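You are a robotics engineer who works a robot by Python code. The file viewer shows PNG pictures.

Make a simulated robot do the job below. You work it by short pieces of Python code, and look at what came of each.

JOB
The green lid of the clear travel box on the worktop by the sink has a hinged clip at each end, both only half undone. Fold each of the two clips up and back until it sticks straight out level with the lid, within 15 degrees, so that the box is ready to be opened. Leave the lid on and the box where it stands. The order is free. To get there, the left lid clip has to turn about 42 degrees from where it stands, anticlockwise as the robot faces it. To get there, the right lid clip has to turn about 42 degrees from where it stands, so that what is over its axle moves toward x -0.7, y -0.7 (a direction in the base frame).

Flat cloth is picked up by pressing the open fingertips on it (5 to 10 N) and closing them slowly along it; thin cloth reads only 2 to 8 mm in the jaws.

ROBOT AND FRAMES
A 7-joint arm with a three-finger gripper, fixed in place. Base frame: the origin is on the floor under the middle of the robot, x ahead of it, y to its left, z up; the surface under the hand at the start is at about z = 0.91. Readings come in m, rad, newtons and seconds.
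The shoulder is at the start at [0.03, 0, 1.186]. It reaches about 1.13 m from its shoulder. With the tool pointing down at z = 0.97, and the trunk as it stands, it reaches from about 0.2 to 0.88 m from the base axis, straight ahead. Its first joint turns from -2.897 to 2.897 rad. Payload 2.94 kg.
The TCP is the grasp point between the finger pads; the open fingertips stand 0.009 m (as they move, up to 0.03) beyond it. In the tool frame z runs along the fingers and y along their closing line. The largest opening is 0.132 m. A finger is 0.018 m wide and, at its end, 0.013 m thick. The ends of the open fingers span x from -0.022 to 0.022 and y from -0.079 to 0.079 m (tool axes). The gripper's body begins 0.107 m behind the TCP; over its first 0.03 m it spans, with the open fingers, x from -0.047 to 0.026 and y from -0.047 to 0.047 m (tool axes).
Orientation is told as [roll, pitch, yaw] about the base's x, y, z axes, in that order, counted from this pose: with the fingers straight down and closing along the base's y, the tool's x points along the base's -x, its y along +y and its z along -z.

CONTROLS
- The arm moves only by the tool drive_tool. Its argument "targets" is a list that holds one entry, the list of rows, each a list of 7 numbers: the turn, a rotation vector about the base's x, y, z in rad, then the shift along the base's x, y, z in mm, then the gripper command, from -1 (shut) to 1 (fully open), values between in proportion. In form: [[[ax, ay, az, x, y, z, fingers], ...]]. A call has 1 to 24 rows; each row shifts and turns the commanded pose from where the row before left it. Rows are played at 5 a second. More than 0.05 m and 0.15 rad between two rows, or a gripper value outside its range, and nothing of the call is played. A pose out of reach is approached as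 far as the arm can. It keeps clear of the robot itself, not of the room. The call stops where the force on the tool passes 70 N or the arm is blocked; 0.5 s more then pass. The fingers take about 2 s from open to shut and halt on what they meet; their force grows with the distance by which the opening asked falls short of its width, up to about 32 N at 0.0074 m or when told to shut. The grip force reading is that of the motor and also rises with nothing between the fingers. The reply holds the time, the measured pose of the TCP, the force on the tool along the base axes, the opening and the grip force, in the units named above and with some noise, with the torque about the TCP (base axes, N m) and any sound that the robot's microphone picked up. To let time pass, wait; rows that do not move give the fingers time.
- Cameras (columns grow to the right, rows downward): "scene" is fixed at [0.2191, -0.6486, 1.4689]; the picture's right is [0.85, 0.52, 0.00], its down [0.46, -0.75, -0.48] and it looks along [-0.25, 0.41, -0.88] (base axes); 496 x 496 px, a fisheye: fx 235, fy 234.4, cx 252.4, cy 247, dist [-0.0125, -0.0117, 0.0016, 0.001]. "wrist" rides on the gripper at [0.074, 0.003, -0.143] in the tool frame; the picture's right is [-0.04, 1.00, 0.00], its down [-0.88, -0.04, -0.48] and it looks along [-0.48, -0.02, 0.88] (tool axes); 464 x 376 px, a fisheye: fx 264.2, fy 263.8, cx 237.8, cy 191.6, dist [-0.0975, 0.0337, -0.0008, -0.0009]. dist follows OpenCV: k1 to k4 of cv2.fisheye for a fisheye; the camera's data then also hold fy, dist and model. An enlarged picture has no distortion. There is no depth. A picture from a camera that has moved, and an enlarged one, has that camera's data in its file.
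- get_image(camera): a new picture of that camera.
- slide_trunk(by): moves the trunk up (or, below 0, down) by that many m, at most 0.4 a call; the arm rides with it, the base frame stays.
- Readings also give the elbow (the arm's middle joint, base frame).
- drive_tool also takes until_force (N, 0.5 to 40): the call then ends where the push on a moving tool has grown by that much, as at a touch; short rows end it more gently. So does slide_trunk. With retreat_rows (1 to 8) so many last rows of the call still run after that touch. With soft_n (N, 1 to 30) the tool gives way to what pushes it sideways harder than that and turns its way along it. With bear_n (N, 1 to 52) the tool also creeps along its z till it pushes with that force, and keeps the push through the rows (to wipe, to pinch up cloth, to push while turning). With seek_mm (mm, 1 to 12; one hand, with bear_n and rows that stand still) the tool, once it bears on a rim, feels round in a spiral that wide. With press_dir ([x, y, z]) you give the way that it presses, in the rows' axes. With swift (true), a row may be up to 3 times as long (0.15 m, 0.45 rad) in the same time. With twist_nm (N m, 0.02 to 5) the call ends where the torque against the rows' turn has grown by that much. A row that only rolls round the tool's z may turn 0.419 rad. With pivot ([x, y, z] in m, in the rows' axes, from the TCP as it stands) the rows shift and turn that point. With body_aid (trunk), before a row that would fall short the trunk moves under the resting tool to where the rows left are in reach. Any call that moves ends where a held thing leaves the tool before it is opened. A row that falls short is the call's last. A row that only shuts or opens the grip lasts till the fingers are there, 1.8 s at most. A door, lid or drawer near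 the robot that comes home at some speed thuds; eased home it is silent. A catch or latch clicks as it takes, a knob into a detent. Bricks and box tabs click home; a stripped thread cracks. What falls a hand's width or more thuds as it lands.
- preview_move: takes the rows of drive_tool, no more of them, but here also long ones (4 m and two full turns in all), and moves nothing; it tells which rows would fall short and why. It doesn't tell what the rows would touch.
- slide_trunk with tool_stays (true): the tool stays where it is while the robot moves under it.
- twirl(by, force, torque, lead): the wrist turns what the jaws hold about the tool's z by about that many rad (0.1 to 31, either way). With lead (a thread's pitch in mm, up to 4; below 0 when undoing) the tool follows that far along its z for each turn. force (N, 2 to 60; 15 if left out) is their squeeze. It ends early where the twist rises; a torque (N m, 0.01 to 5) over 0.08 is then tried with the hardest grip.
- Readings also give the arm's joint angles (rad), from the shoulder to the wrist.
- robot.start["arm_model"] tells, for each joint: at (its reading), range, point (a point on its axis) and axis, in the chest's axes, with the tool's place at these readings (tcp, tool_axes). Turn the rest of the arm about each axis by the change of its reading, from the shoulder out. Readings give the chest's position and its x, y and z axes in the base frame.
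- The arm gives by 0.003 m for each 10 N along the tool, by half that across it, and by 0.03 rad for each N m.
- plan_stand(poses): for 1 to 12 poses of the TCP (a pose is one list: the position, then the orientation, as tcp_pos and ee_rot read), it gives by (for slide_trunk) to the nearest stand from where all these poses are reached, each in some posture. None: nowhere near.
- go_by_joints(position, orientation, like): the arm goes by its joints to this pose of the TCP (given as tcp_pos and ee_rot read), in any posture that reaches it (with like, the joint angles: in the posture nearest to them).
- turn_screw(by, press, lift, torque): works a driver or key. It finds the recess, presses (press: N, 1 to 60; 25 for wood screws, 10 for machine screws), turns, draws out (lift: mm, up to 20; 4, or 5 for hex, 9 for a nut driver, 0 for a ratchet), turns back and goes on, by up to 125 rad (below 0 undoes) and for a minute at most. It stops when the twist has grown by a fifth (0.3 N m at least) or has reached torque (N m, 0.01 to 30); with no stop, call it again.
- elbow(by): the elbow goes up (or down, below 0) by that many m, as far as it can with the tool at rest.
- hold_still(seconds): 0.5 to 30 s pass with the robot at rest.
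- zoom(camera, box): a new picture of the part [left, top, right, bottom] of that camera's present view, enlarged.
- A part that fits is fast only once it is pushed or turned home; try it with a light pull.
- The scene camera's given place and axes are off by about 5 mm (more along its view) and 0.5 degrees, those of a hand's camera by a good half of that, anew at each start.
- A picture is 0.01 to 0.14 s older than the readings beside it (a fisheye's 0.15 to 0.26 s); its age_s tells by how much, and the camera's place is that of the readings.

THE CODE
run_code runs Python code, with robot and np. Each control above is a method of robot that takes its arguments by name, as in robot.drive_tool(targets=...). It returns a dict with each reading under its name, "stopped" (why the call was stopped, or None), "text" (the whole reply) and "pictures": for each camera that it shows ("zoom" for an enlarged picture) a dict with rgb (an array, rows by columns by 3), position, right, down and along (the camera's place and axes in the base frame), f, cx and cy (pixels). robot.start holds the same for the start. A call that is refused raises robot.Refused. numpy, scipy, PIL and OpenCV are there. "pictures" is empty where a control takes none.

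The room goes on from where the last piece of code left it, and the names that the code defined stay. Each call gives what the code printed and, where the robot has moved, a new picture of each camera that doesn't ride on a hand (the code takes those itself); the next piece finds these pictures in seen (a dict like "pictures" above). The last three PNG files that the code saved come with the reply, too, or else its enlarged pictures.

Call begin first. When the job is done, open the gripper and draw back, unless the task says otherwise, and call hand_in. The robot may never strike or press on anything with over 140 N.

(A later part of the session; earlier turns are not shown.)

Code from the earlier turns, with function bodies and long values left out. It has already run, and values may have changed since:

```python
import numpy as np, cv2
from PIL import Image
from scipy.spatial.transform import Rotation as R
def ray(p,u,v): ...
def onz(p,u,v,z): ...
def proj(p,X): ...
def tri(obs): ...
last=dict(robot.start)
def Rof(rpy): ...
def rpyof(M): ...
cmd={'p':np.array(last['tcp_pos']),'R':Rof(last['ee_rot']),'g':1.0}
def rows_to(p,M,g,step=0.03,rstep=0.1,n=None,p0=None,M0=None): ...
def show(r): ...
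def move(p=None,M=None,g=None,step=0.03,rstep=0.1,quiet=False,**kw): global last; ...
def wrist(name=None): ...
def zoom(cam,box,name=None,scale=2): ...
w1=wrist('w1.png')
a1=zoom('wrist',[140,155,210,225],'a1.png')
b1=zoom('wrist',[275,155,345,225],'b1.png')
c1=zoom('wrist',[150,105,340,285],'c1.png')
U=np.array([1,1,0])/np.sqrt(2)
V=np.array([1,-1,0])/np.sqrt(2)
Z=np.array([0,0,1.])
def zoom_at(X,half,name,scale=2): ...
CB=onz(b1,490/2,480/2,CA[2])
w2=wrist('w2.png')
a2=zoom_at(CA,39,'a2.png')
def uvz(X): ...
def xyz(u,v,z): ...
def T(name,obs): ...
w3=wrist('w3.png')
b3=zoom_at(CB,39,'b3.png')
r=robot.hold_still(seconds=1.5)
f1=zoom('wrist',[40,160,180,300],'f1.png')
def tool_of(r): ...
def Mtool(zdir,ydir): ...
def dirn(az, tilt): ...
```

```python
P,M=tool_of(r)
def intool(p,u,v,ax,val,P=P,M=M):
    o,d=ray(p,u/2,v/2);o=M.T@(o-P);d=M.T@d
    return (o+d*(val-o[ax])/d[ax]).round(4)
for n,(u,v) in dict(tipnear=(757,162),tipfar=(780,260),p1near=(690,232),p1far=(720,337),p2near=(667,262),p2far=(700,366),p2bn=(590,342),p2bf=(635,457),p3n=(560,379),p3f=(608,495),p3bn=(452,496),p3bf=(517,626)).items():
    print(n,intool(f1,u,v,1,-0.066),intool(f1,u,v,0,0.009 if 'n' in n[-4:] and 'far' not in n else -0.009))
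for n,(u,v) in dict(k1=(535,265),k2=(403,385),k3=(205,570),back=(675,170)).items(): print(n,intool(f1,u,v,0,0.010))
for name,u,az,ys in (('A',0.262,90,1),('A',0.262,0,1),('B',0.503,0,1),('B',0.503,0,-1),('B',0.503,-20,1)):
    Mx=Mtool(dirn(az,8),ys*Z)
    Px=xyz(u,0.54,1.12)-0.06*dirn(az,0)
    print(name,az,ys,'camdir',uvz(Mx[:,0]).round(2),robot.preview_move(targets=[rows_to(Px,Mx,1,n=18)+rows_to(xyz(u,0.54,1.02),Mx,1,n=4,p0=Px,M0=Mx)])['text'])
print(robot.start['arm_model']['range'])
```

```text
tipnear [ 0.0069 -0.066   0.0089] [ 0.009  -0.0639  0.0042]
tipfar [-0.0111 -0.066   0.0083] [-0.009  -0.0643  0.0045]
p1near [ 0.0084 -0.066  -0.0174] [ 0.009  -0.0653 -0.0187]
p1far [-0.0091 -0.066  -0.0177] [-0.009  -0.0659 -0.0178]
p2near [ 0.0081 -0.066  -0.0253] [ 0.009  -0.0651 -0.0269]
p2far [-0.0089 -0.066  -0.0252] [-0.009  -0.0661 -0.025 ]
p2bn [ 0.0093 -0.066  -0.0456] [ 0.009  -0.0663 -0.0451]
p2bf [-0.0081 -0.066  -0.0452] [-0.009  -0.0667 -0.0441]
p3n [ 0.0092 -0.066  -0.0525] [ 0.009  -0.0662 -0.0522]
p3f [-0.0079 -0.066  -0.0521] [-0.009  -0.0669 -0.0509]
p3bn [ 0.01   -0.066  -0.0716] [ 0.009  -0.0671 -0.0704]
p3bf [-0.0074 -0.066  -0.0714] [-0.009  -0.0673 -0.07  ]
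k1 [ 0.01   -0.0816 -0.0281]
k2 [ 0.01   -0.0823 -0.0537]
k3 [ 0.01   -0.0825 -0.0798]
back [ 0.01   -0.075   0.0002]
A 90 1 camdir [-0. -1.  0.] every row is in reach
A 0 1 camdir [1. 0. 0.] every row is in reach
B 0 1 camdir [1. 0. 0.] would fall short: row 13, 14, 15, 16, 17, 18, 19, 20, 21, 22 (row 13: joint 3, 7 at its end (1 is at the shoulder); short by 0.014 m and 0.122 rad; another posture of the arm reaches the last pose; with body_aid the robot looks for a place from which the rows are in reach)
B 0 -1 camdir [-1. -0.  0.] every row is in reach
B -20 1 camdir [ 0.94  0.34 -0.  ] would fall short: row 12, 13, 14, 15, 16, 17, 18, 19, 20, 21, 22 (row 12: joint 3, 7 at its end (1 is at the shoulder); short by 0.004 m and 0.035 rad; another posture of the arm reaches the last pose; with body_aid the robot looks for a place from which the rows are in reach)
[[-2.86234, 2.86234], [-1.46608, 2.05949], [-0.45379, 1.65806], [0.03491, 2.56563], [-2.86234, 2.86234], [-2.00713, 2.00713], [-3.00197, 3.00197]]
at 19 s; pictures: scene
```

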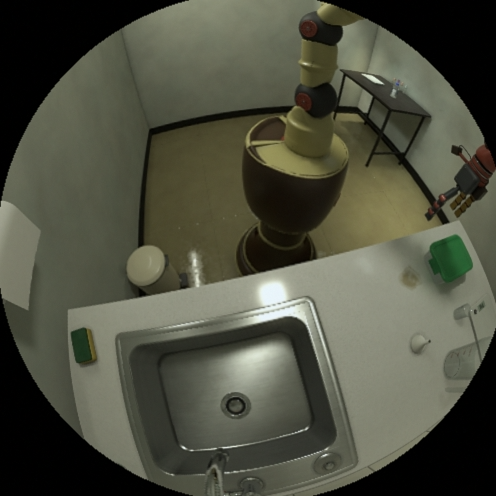

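```python
MA=Mtool(dirn(90,8),Z)
TIP=np.array([0,-0.066,0.009])
def tipnow(r): 
    P,M=tool_of(r); return uvz(P+M@TIP)
def tipmove(u,v,z,M,**kw):
    r=move(xyz(u,v,z)-M@TIP,M,**kw); print('tip uvz',tipnow(r).round(4)); return r
move(cmd['p']+np.array([0,0,0.04]),quiet=True)
r=tipmove(0.22,0.544,1.06,MA,rstep=0.08)
r=robot.hold_still(seconds=0.5)
w6=wrist('w6.png')
```

```text
{'t': 24.7, 'stopped': None, 'tcp_pos': [0.539, -0.2308, 1.1262], 'ee_rot': [1.426, 0.006, -0.785], 'force': [-0.7, 0.2, 0.1], 'wrist_torque': [0.01, -0.01, 0.01], 'width': 0.1321, 'joint angles': [0.916, 0.204, 0.813, 1.525, 1.379, 1.525, -0.976], 'elbow': [0.1885, -0.2062, 1.4856]}
["joints allow a turn about the tool's z of: [4.014, -2.094]"]
tip uvz [0.2173 0.5439 1.0596]
at 25 s; pictures: scene, w6.png
```

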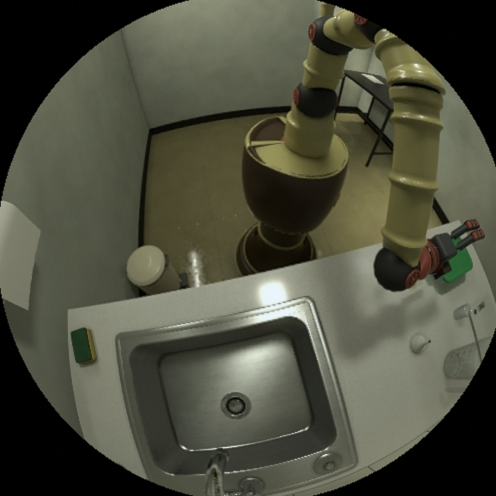

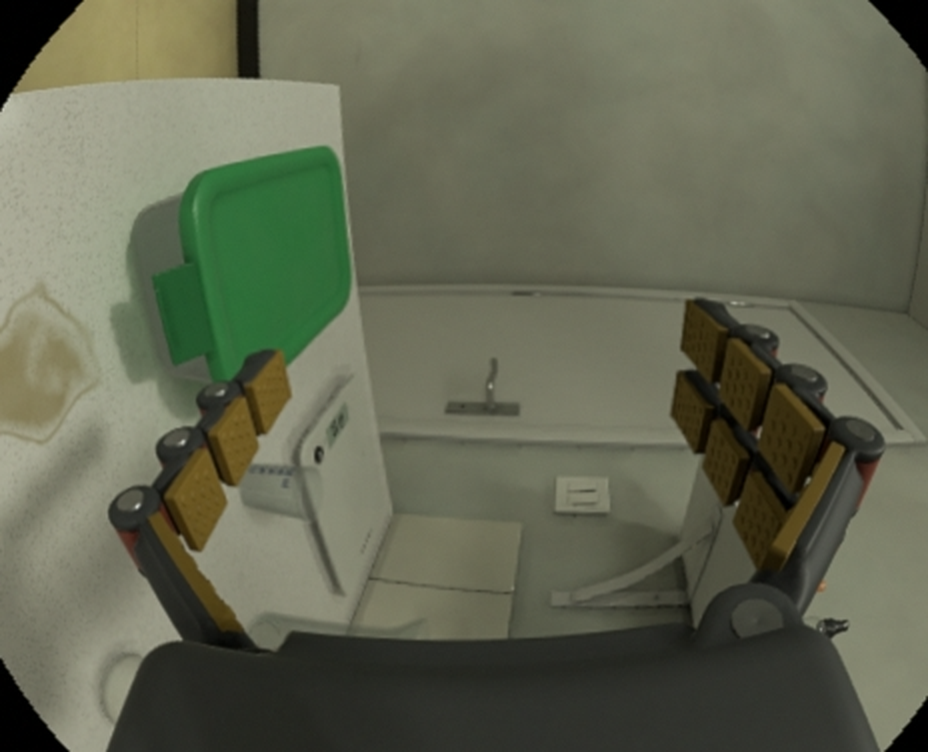

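```python
def upright(p,name,ccw=True,gain=1.0):
    q=dict(p);H,W=p['rgb'].shape[:2]
    if ccw:
        q['rgb']=np.rot90(p['rgb'],1);q['right']=np.array(p['down']);q['down']=-np.array(p['right']);q['cx']=p['cy'];q['cy']=W-1-p['cx']
    else:
        q['rgb']=np.rot90(p['rgb'],-1);q['right']=-np.array(p['down']);q['down']=np.array(p['right']);q['cx']=H-1-p['cy'];q['cy']=p['cx']
    im=Image.fromarray(np.clip(q['rgb']*gain,0,255).astype(np.uint8));im.resize((im.width*2,im.height*2),Image.LANCZOS).save(name)
    return q
def upz(X,half,name,ccw=True,gain=1.3):
    return upright(zoom_at(X,half,None),name,ccw,gain)
a6=upz(xyz(0.272,0.544,0.967),45,'a6.png')
r=tipmove(0.235,0.544,0.975,MA,step=0.015,until_force=5)
r=robot.hold_still(seconds=0.6)
a7=upz(xyz(0.265,0.544,0.967),60,'a7.png')
w7=wrist('w7.png')
```

```text
{'t': 29.6, 'stopped': None, 'tcp_pos': [0.5498, -0.2186, 1.0442], 'ee_rot': [1.426, 0.006, -0.785], 'force': [-0.8, -0.2, -0.1], 'wrist_torque': [0.02, 0.01, 0.0], 'width': 0.1321, 'joint angles': [0.888, 0.339, 0.876, 1.461, 1.414, 1.489, -1.105], 'elbow': [0.2183, -0.2319, 1.436]}
["joints allow a turn about the tool's z of: [4.189, -2.094]"]
tip uvz [0.2336 0.5429 0.9776]
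at 30 s; pictures: scene, a6.png, a7.png, w7.png
```

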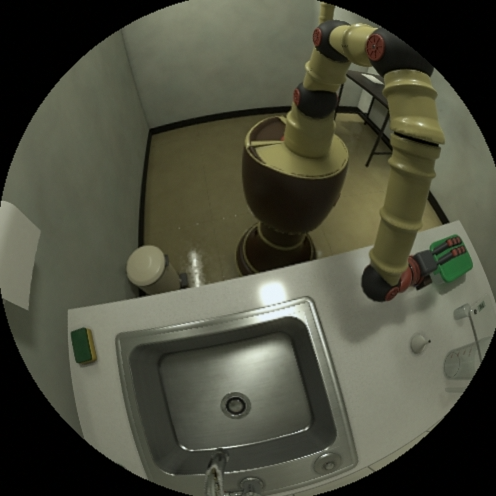

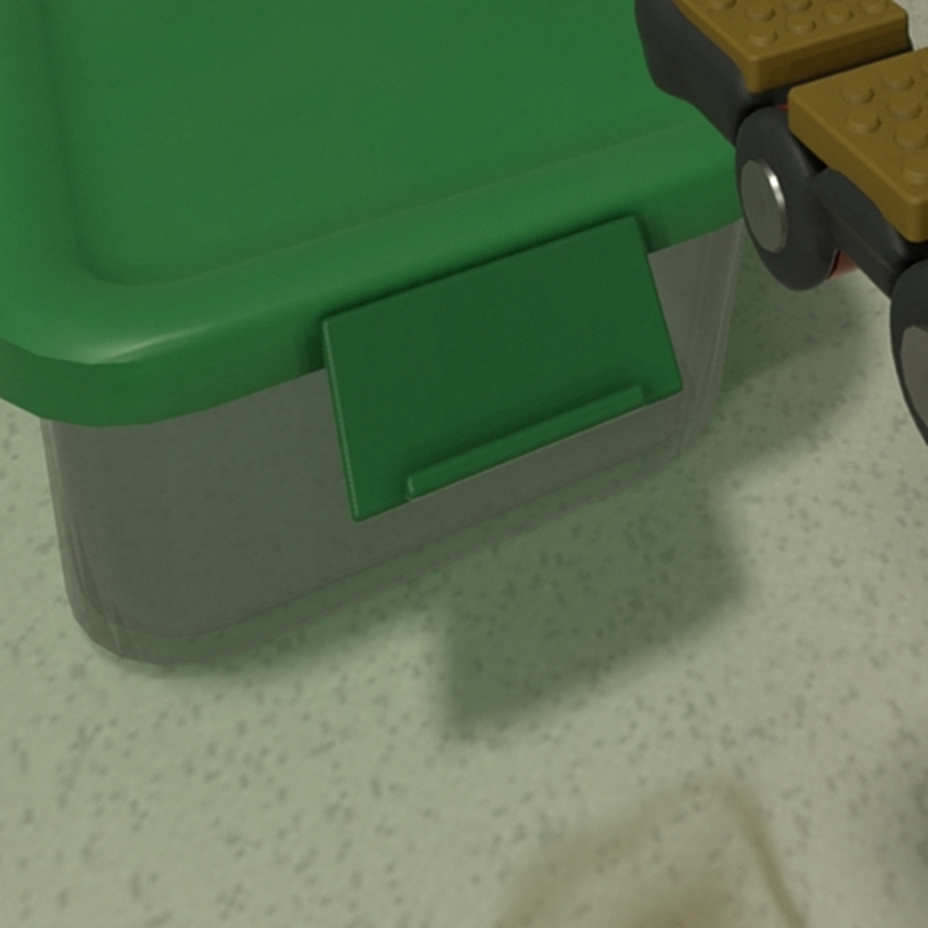

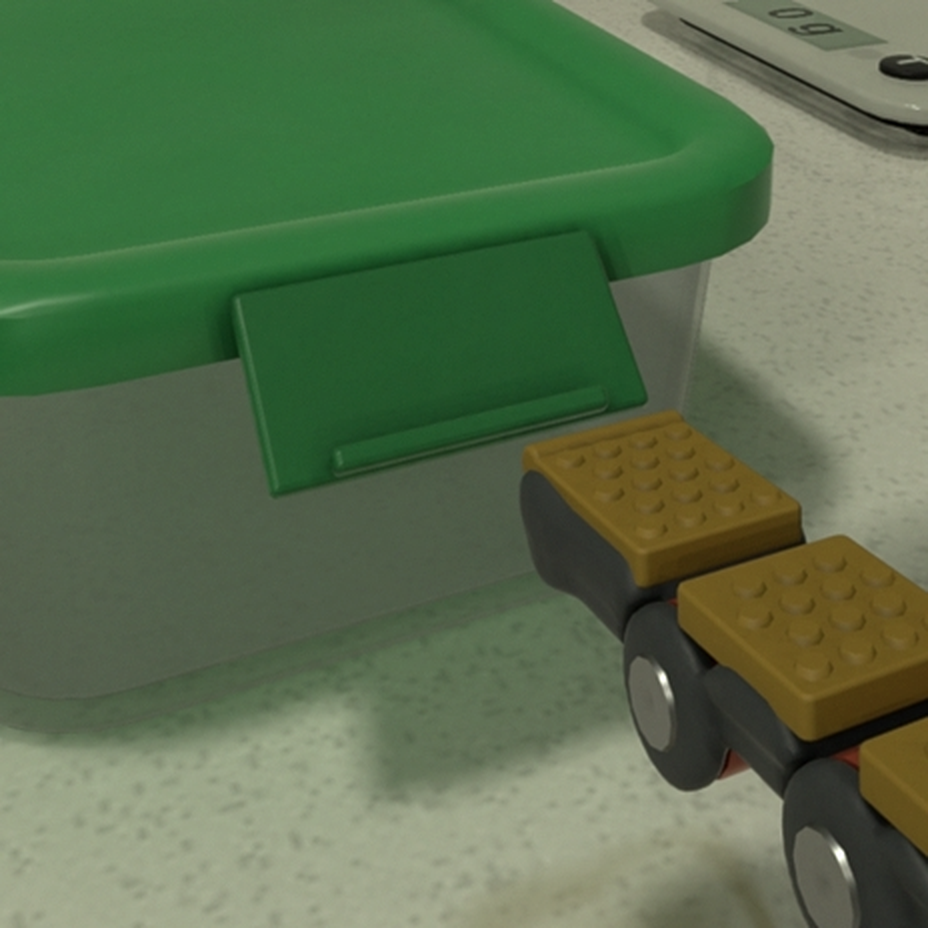

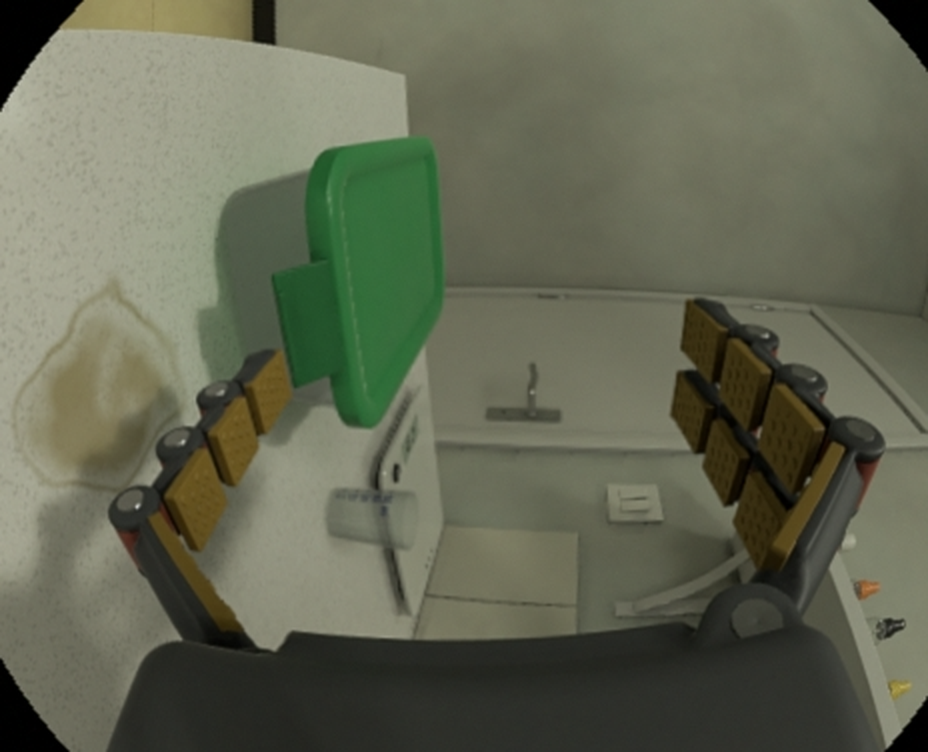

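```python
T('tip near',[(a6,358,519),(a7,276,493)])
T('tip far',[(a6,681,389),(a7,646,401)])
T('root near',[(a6,327,323),(a7,239,299)])
T('root far',[(a6,636,217),(a7,590,233)])
print('all')
At1=T('tip near',[(a1,352,346),(a2,364,264),(a6,358,519),(a7,276,493)])
At2=T('tip far',[(a1,416,681),(a2,371,641),(a6,681,389),(a7,646,401)])
Ah1=T('root near',[(a1,463,397),(a2,541,326),(a6,327,323),(a7,239,299)])
Ah2=T('root far',[(a1,526,743),(a2,538,717),(a6,636,217),(a7,590,233)])
T('scale button',[(w1,551,544),(w2,686,561),(w6,320,455),(w7,396,471)])
T('stain',[(w2,441,316),(w6,40,286),(w7,113,284)])
P,M=tool_of(r)
print([proj(a7,P+M@np.array([x,-0.066,0.009]))*2 for x in (0.009,-0.009)])
```

```text
tip near [0.2649 0.5179 0.9603] [0.0009 0.0009]
tip far [0.2656 0.568  0.9596] [0.0009 0.0009]
root near [0.2824 0.5182 0.9769] [0.0008 0.0008]
root far [0.2835 0.5683 0.9761] [0.0008 0.0008]
all
tip near [0.2638 0.5181 0.9612] [0.0008 0.0008 0.0005 0.0014]
tip far [0.2635 0.5673 0.9613] [0.0006 0.0007 0.0006 0.0013]
root near [0.2814 0.5182 0.9775] [0.0006 0.0007 0.0007 0.001 ]
root far [0.2814 0.5675 0.9775] [0.0004 0.0007 0.0007 0.0011]
scale button [0.4467 0.7559 0.9316] [0.0002 0.002  0.0015 0.0037]
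stain [0.2226 0.5021 0.9116] [0.0003 0.0006 0.0009]
[array([519.91366603, 454.35148123]), array([670.37341356, 416.44779185])]
at 30 s; pictures: none, as the robot has not moved
```

```python
r=tipmove(0.243,0.544,0.949,MA,step=0.008,until_force=4)
r=robot.hold_still(seconds=0.6)
a8=upz(xyz(0.265,0.544,0.962),60,'a8.png')
print(tipnow(r))
if not last['stopped']:
    r=tipmove(0.272,0.544,0.949,MA,step=0.005,until_force=3)
    r=robot.hold_still(seconds=0.6);show(r);print(tipnow(r))
    a9=upz(xyz(0.268,0.544,0.962),60,'a9.png')
```

```text
{'t': 31.8, 'stopped': None, 'tcp_pos': [0.5551, -0.2122, 1.0167], 'ee_rot': [1.426, 0.006, -0.785], 'force': [0.3, 0.1, 0.0], 'wrist_torque': [-0.02, -0.02, -0.04], 'width': 0.1321, 'joint angles': [0.873, 0.387, 0.894, 1.433, 1.429, 1.477, -1.14], 'elbow': [0.2274, -0.239, 1.4185]}
["joints allow a turn about the tool's z of: [4.189, -2.094]"]
tip uvz [0.2418 0.5422 0.9501]
[0.24163724 0.54223434 0.95019325]
{'t': 34.1, 'stopped': None, 'tcp_pos': [0.5756, -0.192, 1.0163], 'ee_rot': [1.426, 0.006, -0.785], 'force': [-0.4, 0.2, 0.2], 'wrist_torque': [-0.02, -0.01, 0.0], 'width': 0.1321, 'joint angles': [0.817, 0.384, 0.897, 1.436, 1.48, 1.454, -1.14], 'elbow': [0.2419, -0.2232, 1.4179]}
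["joints allow a turn about the tool's z of: [4.189, -2.094]"]
tip uvz [0.2706 0.5424 0.9497]
{'t': 34.7, 'stopped': None, 'tcp_pos': [0.5777, -0.193, 1.0161], 'ee_rot': [1.426, 0.006, -0.785], 'force': [0.4, -0.4, -0.8], 'wrist_torque': [-0.02, 0.03, 0.01], 'width': 0.1321, 'joint angles': [0.817, 0.386, 0.895, 1.435, 1.48, 1.454, -1.14], 'elbow': [0.2404, -0.2255, 1.42]}
['mean force: [-0.48, -0.01, 0.33]']
[0.27140644 0.5445678  0.94949325]
at 35 s; pictures: scene, a8.png, a9.png
```

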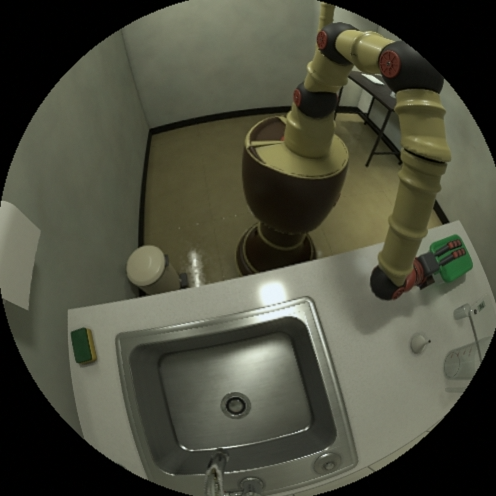

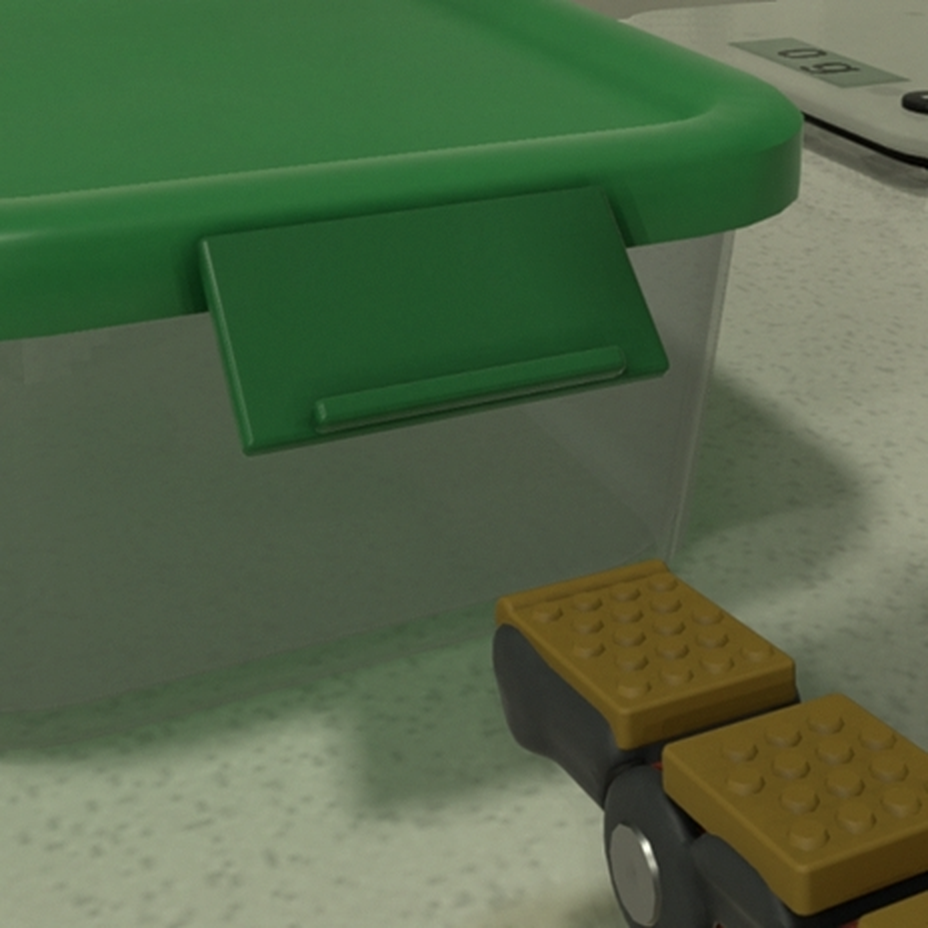

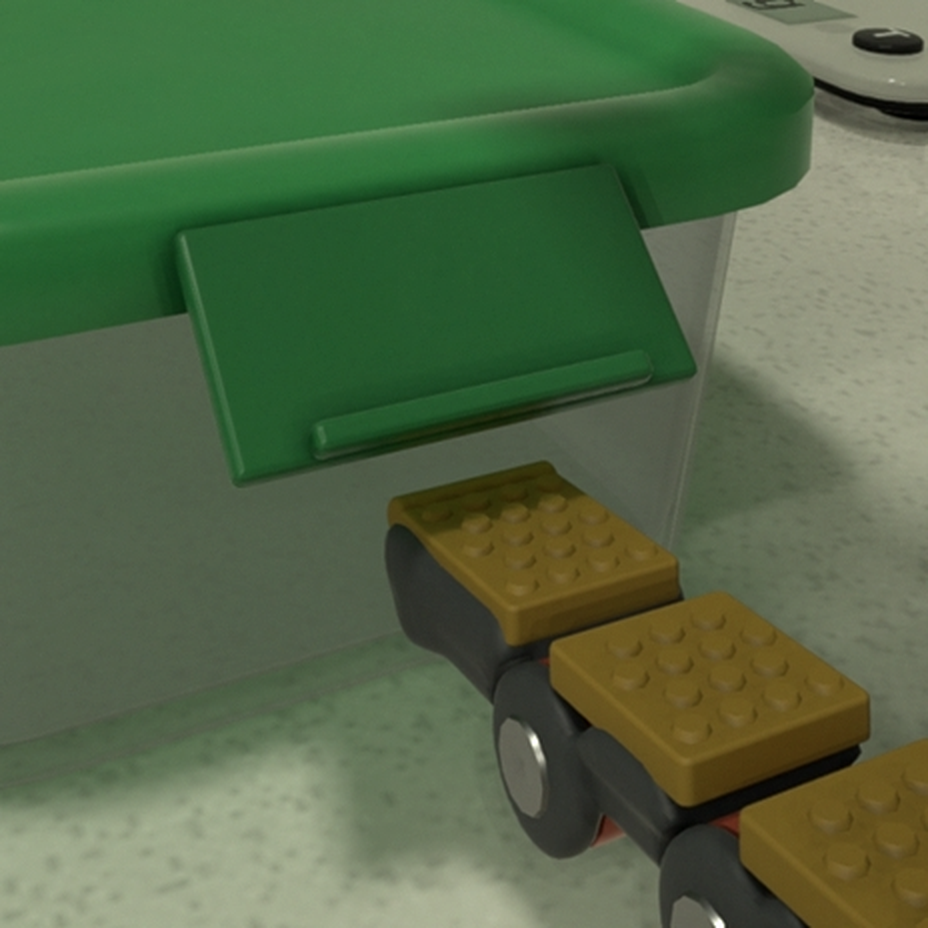

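```python
r=tipmove(0.273,0.544,0.957,MA,step=0.002,until_force=3)
if not r['stopped']:
    r=tipmove(0.268,0.544,0.965,MA,step=0.0015,until_force=3)
r=robot.hold_still(seconds=0.8);show(r);print(tipnow(r))
a10=upz(xyz(0.268,0.544,0.962),60,'a10.png')
w10=wrist('w10.png')
```

```text
{'t': 36.1, 'stopped': None, 'tcp_pos': [0.5765, -0.1931, 1.0253], 'ee_rot': [1.424, 0.008, -0.783], 'force': [-0.2, -0.7, -0.1], 'wrist_torque': [0.0, 0.02, 0.01], 'width': 0.1321, 'joint angles': [0.815, 0.372, 0.89, 1.442, 1.48, 1.454, -1.126], 'elbow': [0.2401, -0.2226, 1.4227]}
["joints allow a turn about the tool's z of: [4.189, -2.094]"]
tip uvz [0.2704 0.5437 0.9587]
{'t': 37.9, 'stopped': None, 'tcp_pos': [0.5731, -0.1956, 1.0331], 'ee_rot': [1.427, 0.008, -0.783], 'force': [0.6, 0.2, 0.0], 'wrist_torque': [0.0, -0.01, -0.01], 'width': 0.1321, 'joint angles': [0.826, 0.354, 0.887, 1.454, 1.471, 1.459, -1.119], 'elbow': [0.2367, -0.2216, 1.4302]}
["joints allow a turn about the tool's z of: [4.189, -2.094]"]
tip uvz [0.2664 0.543  0.9665]
{'t': 38.7, 'stopped': None, 'tcp_pos': [0.573, -0.1956, 1.033], 'ee_rot': [1.427, 0.008, -0.783], 'force': [-0.1, -0.2, -0.1], 'wrist_torque': [-0.02, -0.01, 0.0], 'width': 0.1321, 'joint angles': [0.826, 0.354, 0.887, 1.454, 1.471, 1.459, -1.119], 'elbow': [0.2367, -0.2216, 1.4302]}
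['mean force: [-0.14, 0.36, -0.03]']
[0.26631005 0.54295073 0.9663936 ]
at 39 s; pictures: scene, a10.png, w10.png
```

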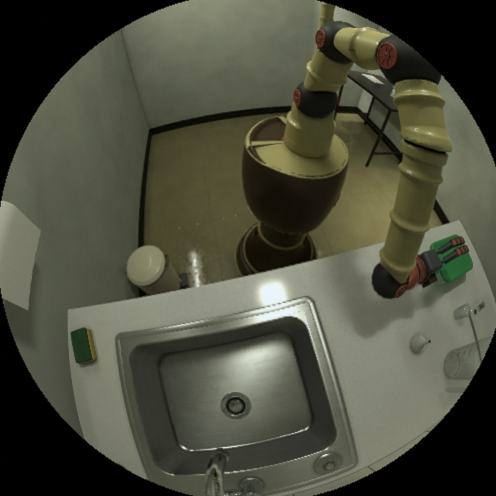

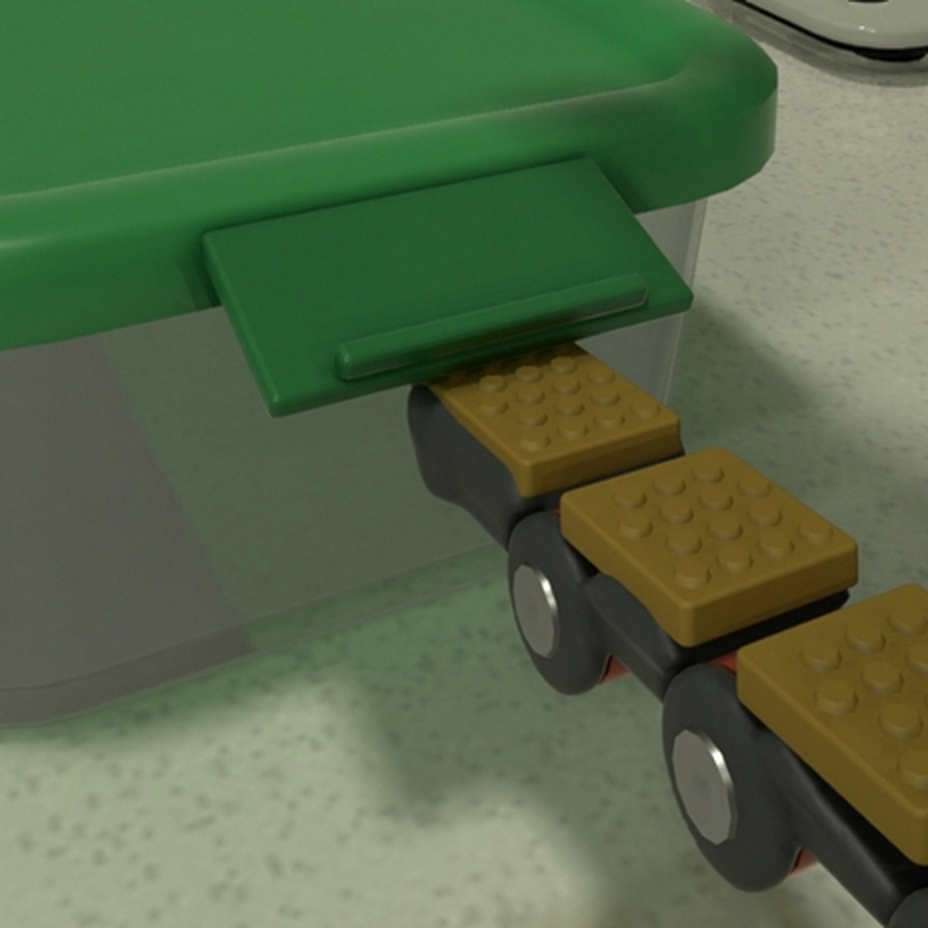

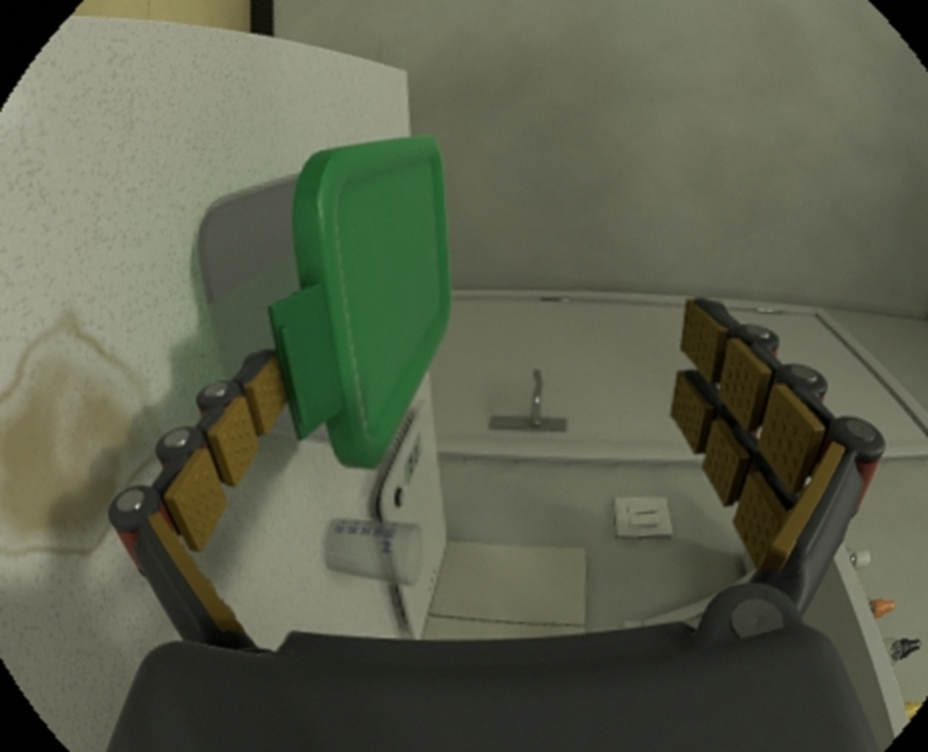

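```python
from scipy.optimize import least_squares
def fitclip(p,pix,sgn,u0,v0,z0,W=0.0493,L=0.0243):
    # pix: root near, root far, tip near, tip far (2x pixels); sgn=-1 for the clip toward -u
    def pts(x):
        u,v,z,th=x
        return [xyz(u,v-W/2,z),xyz(u,v+W/2,z),xyz(u+sgn*L*np.cos(th),v-W/2,z+L*np.sin(th)),xyz(u+sgn*L*np.cos(th),v+W/2,z+L*np.sin(th))]
    f=lambda x:np.concatenate([proj(p,X)*2-np.array(q) for X,q in zip(pts(x),pix)])
    s=least_squares(f,[u0,v0,z0,-0.3],x_scale=[.001,.001,.001,.03])
    print('root',s.x[:3].round(4),'angle deg',np.degrees(s.x[3]).round(1),'res',np.abs(s.fun).max().round(1))
    return s.x
fitclip(a9,[(182,236),(610,165),(238,477),(694,368)],-1,.282,.543,.977)
fitclip(a10,[(206,236),(586,157),(277,408),(691,294)],-1,.282,.543,.977)
r=tipmove(0.267,0.544,0.9725,MA,step=0.0015,until_force=3)
r=robot.hold_still(seconds=0.8);show(r);print(tipnow(r))
a11=upz(xyz(0.268,0.544,0.968),60,'a11.png')
```

```text
root [0.2808 0.5431 0.9787] angle deg -42.6 res 3.6
root [0.283  0.5431 0.9787] angle deg -18.2 res 3.5
{'t': 40.2, 'stopped': None, 'tcp_pos': [0.5728, -0.1965, 1.0402], 'ee_rot': [1.427, 0.008, -0.783], 'force': [0.6, 0.2, 0.1], 'wrist_torque': [0.01, 0.01, 0.01], 'width': 0.1321, 'joint angles': [0.827, 0.342, 0.881, 1.461, 1.468, 1.461, -1.107], 'elbow': [0.2309, -0.2185, 1.4361]}
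["joints allow a turn about the tool's z of: [4.189, -2.094]"]
tip uvz [0.2655 0.5434 0.9736]
{'t': 41.0, 'stopped': None, 'tcp_pos': [0.5729, -0.1966, 1.04], 'ee_rot': [1.427, 0.008, -0.783], 'force': [-0.6, -0.5, 0.3], 'wrist_torque': [0.03, -0.01, 0.0], 'width': 0.1321, 'joint angles': [0.827, 0.342, 0.881, 1.459, 1.468, 1.461, -1.107], 'elbow': [0.2333, -0.2204, 1.4321]}
['mean force: [-0.21, 0.27, 0.14]']
[0.26553223 0.54358713 0.9733936 ]
at 41 s; pictures: scene, a11.png
```

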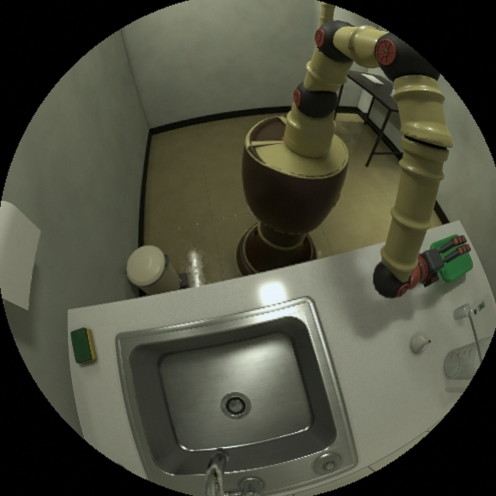

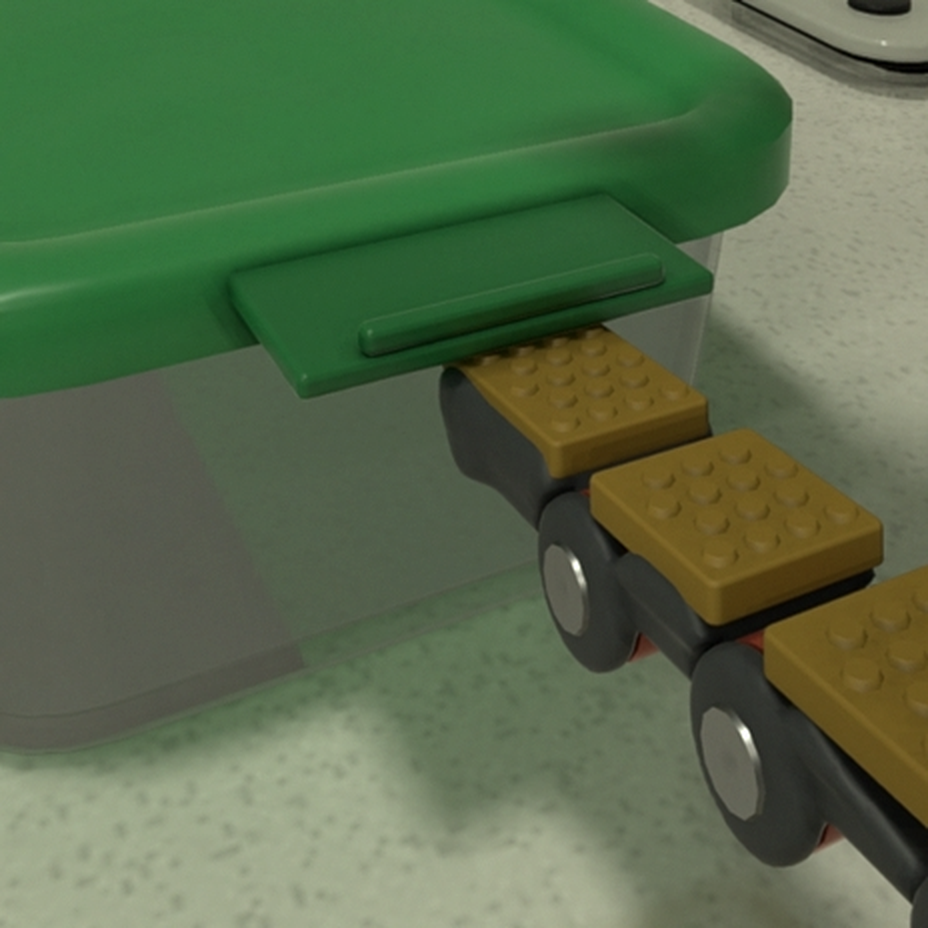

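```python
x=fitclip(a11,[(232,276),(607,194),(304,383),(712,274)],-1,.282,.543,.977)
r=tipmove(0.266,0.544,0.962,MA,step=0.003,until_force=3)
r=tipmove(0.235,0.544,0.962,MA,step=0.008,until_force=3)
r=robot.hold_still(seconds=3)
a12=upz(xyz(0.268,0.544,0.970),50,'a12.png')
```

```text
root [0.2816 0.5438 0.9801] angle deg 0.7 res 1.9
{'t': 42.2, 'stopped': None, 'tcp_pos': [0.5707, -0.197, 1.0294], 'ee_rot': [1.427, 0.008, -0.783], 'force': [-1.1, 0.0, -0.2], 'wrist_torque': [0.01, 0.03, -0.01], 'width': 0.1321, 'joint angles': [0.829, 0.363, 0.888, 1.447, 1.466, 1.461, -1.122], 'elbow': [0.2359, -0.2247, 1.4282]}
["joints allow a turn about the tool's z of: [4.189, -2.094]"]
tip uvz [0.2637 0.5423 0.9628]
{'t': 43.8, 'stopped': None, 'tcp_pos': [0.5487, -0.2201, 1.03], 'ee_rot': [1.427, 0.008, -0.783], 'force': [-0.4, -0.3, -1.3], 'wrist_torque': [-0.01, -0.01, 0.03], 'width': 0.1321, 'joint angles': [0.888, 0.367, 0.885, 1.443, 1.414, 1.487, -1.122], 'elbow': [0.2213, -0.2385, 1.4275]}
["joints allow a turn about the tool's z of: [4.189, -2.094]"]
tip uvz [0.2318 0.5431 0.9634]
at 47 s; pictures: scene, a12.png
```

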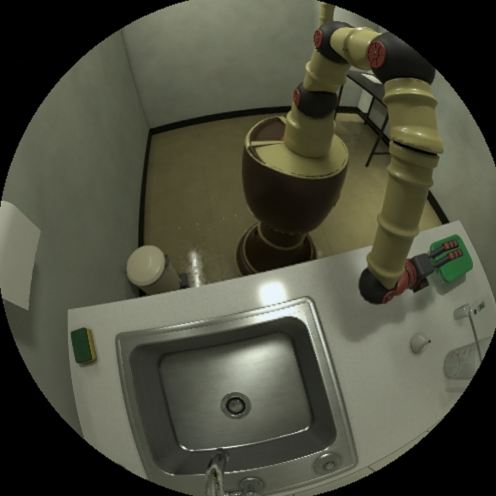

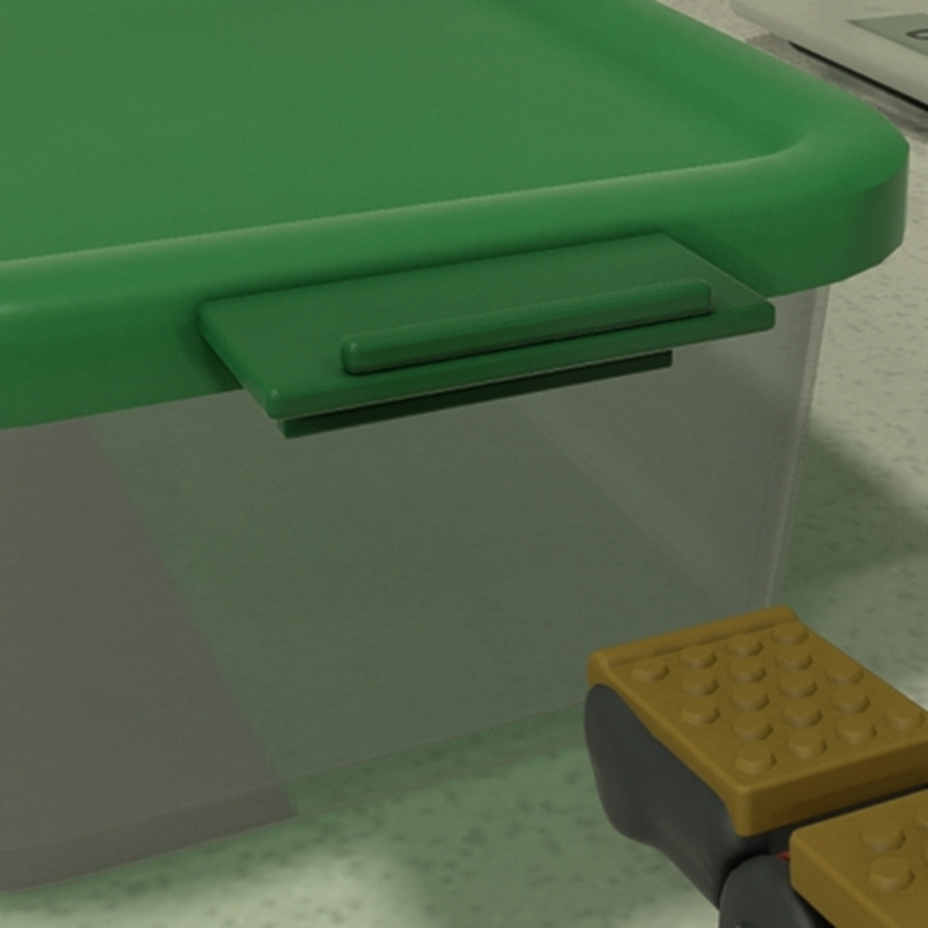

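```python
x=fitclip(a12,[(202,304),(660,233),(272,398),(774,305)],-1,.282,.543,.977)
r=tipmove(0.21,0.544,0.965,MA,step=0.015)
r=tipmove(0.21,0.544,1.10,MA,step=0.025)
for az,tilt in ((0,8),(0,15),(-15,8),(15,8),(-30,8),(-45,8)):
    Mx=Mtool(dirn(az,tilt),Z)
    P1=xyz(0.51,0.50,1.10)-Mx@TIP
    P2=xyz(0.503,0.55,0.95)-Mx@TIP
    print(az,tilt,robot.preview_move(targets=[rows_to(P1,Mx,1,n=18)+rows_to(P2,Mx,1,n=5,p0=P1,M0=Mx)])['text'])
```

```text
root [0.2818 0.5438 0.9804] angle deg 0.8 res 1.6
{'t': 47.6, 'stopped': None, 'tcp_pos': [0.5312, -0.2355, 1.0335], 'ee_rot': [1.427, 0.008, -0.783], 'force': [0.1, -0.8, 0.0], 'wrist_torque': [0.0, 0.01, -0.02], 'width': 0.1321, 'joint angles': [0.934, 0.363, 0.88, 1.443, 1.374, 1.506, -1.117], 'elbow': [0.2112, -0.244, 1.4257]}
["joints allow a turn about the tool's z of: [4.189, -2.094]"]
tip uvz [0.2085 0.5416 0.9669]
{'t': 49.3, 'stopped': None, 'tcp_pos': [0.5308, -0.2358, 1.1699], 'ee_rot': [1.422, 0.006, -0.783], 'force': [0.0, -0.5, -0.8], 'wrist_torque': [-0.01, -0.02, -0.02], 'width': 0.1321, 'joint angles': [0.937, 0.145, 0.778, 1.55, 1.36, 1.55, -0.906], 'elbow': [0.1711, -0.1894, 1.5099]}
["joints allow a turn about the tool's z of: [4.014, -2.269]"]
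tip uvz [0.2077 0.5417 1.1033]
0 8 would fall short: row 10, 11, 12, 13, 14, 15, 16, 17, 18 (row 10: joint 5 at its end (1 is at the shoulder); short by 0.006 m and 0.035 rad; another posture of the arm reaches the last pose; with body_aid the robot looks for a place from which the rows are in reach)
0 15 would fall short: row 11, 12, 13, 14, 15, 16, 17, 18 (row 11: joint 3, 5 at its end (1 is at the shoulder); short by 0.015 m and 0.087 rad; another posture of the arm reaches the last pose; with body_aid the robot looks for a place from which the rows are in reach)
-15 8 would fall short: row 9, 10, 11, 12, 13, 14, 15, 16, 17, 18 (row 9: joint 5 at its end (1 is at the shoulder); short by 0.007 m and 0.052 rad; another posture of the arm reaches the last pose; with body_aid the robot looks for a place from which the rows are in reach)
15 8 would fall short: row 12, 13, 14, 15, 16, 17, 18 (row 12: joint 3, 5 at its end (1 is at the shoulder); short by 0.01 m and 0.052 rad; another posture of the arm reaches the last pose; with body_aid the robot looks for a place from which the rows are in reach)
-30 8 would fall short: row 8, 9, 10, 11, 12, 13, 14, 15, 16, 17, 18 (row 8: joint 5 at its end (1 is at the shoulder); short by 0.005 m and 0.035 rad; another posture of the arm reaches the last pose; with body_aid the robot looks for a place from which the rows are in reach)
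-45 8 would fall short: row 8, 9, 10, 11, 12, 13, 14, 15, 16, 17, 18 (row 8: joint 5 at its end (1 is at the shoulder); short by 0.015 m and 0.122 rad; another posture of the arm reaches the last pose; with body_aid the robot looks for a place from which the rows are in reach)
at 49 s; pictures: scene
```

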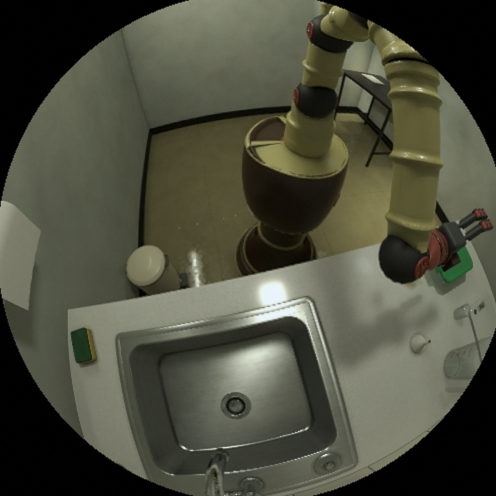

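```python
am=robot.start['arm_model']
def fk(q,rd=None):
    rd=rd or last
    C=np.array(rd['chest position']);CA_=np.array(rd['chest axes']).T
    Rr=np.eye(3);t=np.zeros(3);pts=[]
    for i in range(7):
        a=np.array(am['axis'][i]);a=a/np.linalg.norm(a);p=np.array(am['point'][i])
        pts.append(C+CA_@(Rr@p+t))
        Ri=R.from_rotvec(a*(q[i]-am['at'][i])).as_matrix()
        t=t+Rr@(p-Ri@p);Rr=Rr@Ri
    return C+CA_@(Rr@np.array(am['tcp'])+t),CA_@Rr@np.array(am['tool_axes']).T,np.array(pts)
print(fk(last['joint angles'])[0],last['tcp_pos'],last['chest position'])
lo,hi=np.array(am['range']).T
def ik(P,M,q0):
    def f(q):
        p,m,_=fk(q);return np.concatenate([p-P,0.3*R.from_matrix(m@M.T).as_rotvec(),[0.002*(q[2]-q0[2])]])
    s=least_squares(f,np.clip(q0,lo+.01,hi-.01),bounds=(lo,hi));return s.x,np.linalg.norm(s.fun[:6])
rng=np.random.default_rng(0)
for az in (0,-20,-35):
    Mx=Mtool(dirn(az,8),Z);P2=xyz(0.503,0.55,0.95)-Mx@TIP
    sols=[]
    for j5,j6,j7 in ((1.8,-1,0),(-1.3,1,2.8),(-1.3,1,-2.8),(-2.5,1,-2.5),(1,-1,1)):
        q,e=ik(P2,Mx,np.array([-0.2,0.4,0.7,1.5,j5,j6,j7]))
        if e<0.002 and not any(np.abs(q-s).max()<0.1 for s in sols): sols.append(q);print(az,q.round(2),e.round(4),uvz(fk(q)[2][5]).round(3),uvz(fk(q)[2][3]).round(3))
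```

```text
[ 0.52851703 -0.23488303  1.17124468] [0.5308, -0.2358, 1.1699] [0.0039, -0.0023, 1.1846]
0 [-0.29  0.54  0.7   1.48  1.16 -1.24  1.18] 0.0 [0.503 0.285 1.054] [0.319 0.185 1.412]
0 [-0.29  0.54  0.7   1.48 -1.98  1.24 -1.97] 0.0 [0.503 0.285 1.054] [0.319 0.185 1.412]
-20 [-0.33  0.66  0.7   1.17  1.57 -1.4   0.95] 0.0 [0.594 0.301 1.054] [0.35  0.182 1.368]
-20 [-0.33  0.66  0.7   1.17 -1.58  1.4  -2.19] 0.0 [0.594 0.301 1.054] [0.35  0.182 1.368]
-35 [-0.33  0.79  0.7   0.87  1.78 -1.58  0.8 ] 0.0 [0.655 0.333 1.054] [0.368 0.192 1.318]
-35 [-0.33  0.79  0.7   0.87 -1.36  1.58 -2.34] 0.0 [0.655 0.333 1.054] [0.368 0.192 1.318]
at 49 s; pictures: none, as the robot has not moved
```

```python
r=move(xyz(0.22,0.50,1.25),MA)
MB=Mtool(dirn(0,8),Z)
PB=xyz(0.52,0.50,1.22)
q0=np.array(last['joint angles'])
cands=[]
for seed in ([-0.29,0.3,0.7,1.5,1.16,-1.24,1.18],[-0.29,0.3,0.7,1.5,-1.98,1.24,-1.97]):
    q,e=ik(PB,MB,np.array(seed));cands.append(q);print(q.round(2),e)
    for s in np.linspace(0,1,7):
        p,m,pts=fk(q0+(q-q0)*s);print('  ',uvz(p).round(2),uvz(pts[5]).round(2))
```

```text
{'t': 50.6, 'stopped': None, 'tcp_pos': [0.5061, -0.1985, 1.2514], 'ee_rot': [1.423, 0.006, -0.784], 'force': [0.0, 0.5, -0.1], 'wrist_torque': [-0.02, -0.01, 0.04], 'width': 0.1321, 'joint angles': [0.932, -0.056, 0.731, 1.688, 1.365, 1.567, -0.799], 'elbow': [0.1241, -0.1285, 1.5569]}
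["joints allow a turn about the tool's z of: [3.84, -2.269]"]
[-0.38  0.14  0.7   1.53  1.37 -1.19  0.81] 3.117859778959357e-11
   [0.22 0.49 1.26] [-0.05  0.49  1.29]
   [0.29 0.54 1.17] [0.06 0.51 1.29]
   [0.35 0.57 1.11] [0.16 0.5  1.28]
   [0.4  0.6  1.08] [0.27 0.47 1.28]
   [0.44 0.6  1.1 ] [0.37 0.41 1.27]
   [0.48 0.57 1.15] [0.45 0.33 1.26]
   [0.52 0.5  1.22] [0.52 0.23 1.26]
[-0.38  0.14  0.7   1.53 -1.77  1.19 -2.33] 1.5698393026715006e-09
   [0.22 0.49 1.26] [-0.05  0.49  1.29]
   [0.25 0.38 1.15] [0.06 0.51 1.29]
   [0.2  0.33 1.08] [0.16 0.5  1.28]
   [0.15 0.36 1.06] [0.27 0.47 1.28]
   [0.18 0.46 1.09] [0.37 0.41 1.27]
   [0.31 0.53 1.15] [0.45 0.33 1.26]
   [0.52 0.5  1.22] [0.52 0.23 1.26]
at 51 s; pictures: scene
```

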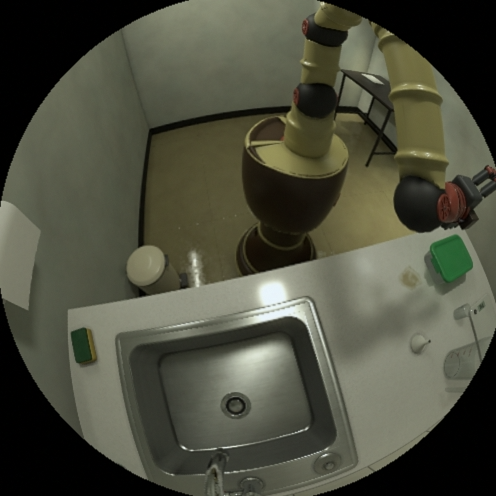

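```python
r=move(xyz(0.24,0.47,1.34),MA)
PB=xyz(0.52,0.49,1.32)
q,e=ik(PB,MB,cands[0]);print(q.round(2),e)
q0=np.array(last['joint angles'])
for s in np.linspace(0,1,7):
    p,m,pts=fk(q0+(q-q0)*s);print('  ',uvz(p).round(2),uvz(pts[5]).round(2))
try:
    r=robot.go_by_joints(position=[float(a) for a in PB],orientation=[float(a) for a in rpyof(MB)],like=[float(a) for a in q]);last=r;show(r)
    cmd['p']=np.array(r['tcp_pos']);cmd['R']=Rof(r['ee_rot'])
    w13=upright(wrist(),'w13.png')
except robot.Refused as ex: print('refused',ex)
```

```text
{'t': 52.5, 'stopped': None, 'tcp_pos': [0.5003, -0.1633, 1.3418], 'ee_rot': [1.427, 0.007, -0.782], 'force': [0.5, -0.3, -0.5], 'wrist_torque': [-0.01, 0.01, -0.01], 'width': 0.1321, 'joint angles': [0.897, -0.201, 0.646, 1.749, 1.388, 1.578, -0.628], 'elbow': [0.0877, -0.0699, 1.5887]}
["joints allow a turn about the tool's z of: [3.665, -2.443]"]
[-0.39 -0.    0.7   1.47  1.47 -1.17  0.59] 9.788363620647698e-10
   [0.24 0.46 1.34] [-0.03  0.47  1.38]
   [0.31 0.53 1.28] [0.07 0.48 1.38]
   [0.38 0.57 1.23] [0.17 0.47 1.38]
   [0.43 0.6  1.22] [0.27 0.45 1.37]
   [0.47 0.6  1.23] [0.37 0.39 1.37]
   [0.5  0.56 1.27] [0.45 0.32 1.36]
   [0.52 0.49 1.32] [0.52 0.22 1.36]
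{'t': 57.8, 'stopped': None, 'tcp_pos': [0.7147, 0.0219, 1.3196], 'ee_rot': [1.428, -0.002, -2.351], 'force': [0.4, 0.5, 0.0], 'wrist_torque': [0.0, 0.04, -0.03], 'width': 0.1321, 'joint angles': [-0.396, -0.054, 0.764, 1.45, 1.468, -1.166, 0.585], 'elbow': [0.1815, 0.0632, 1.5573]}
at 58 s; pictures: scene, w13.png
```

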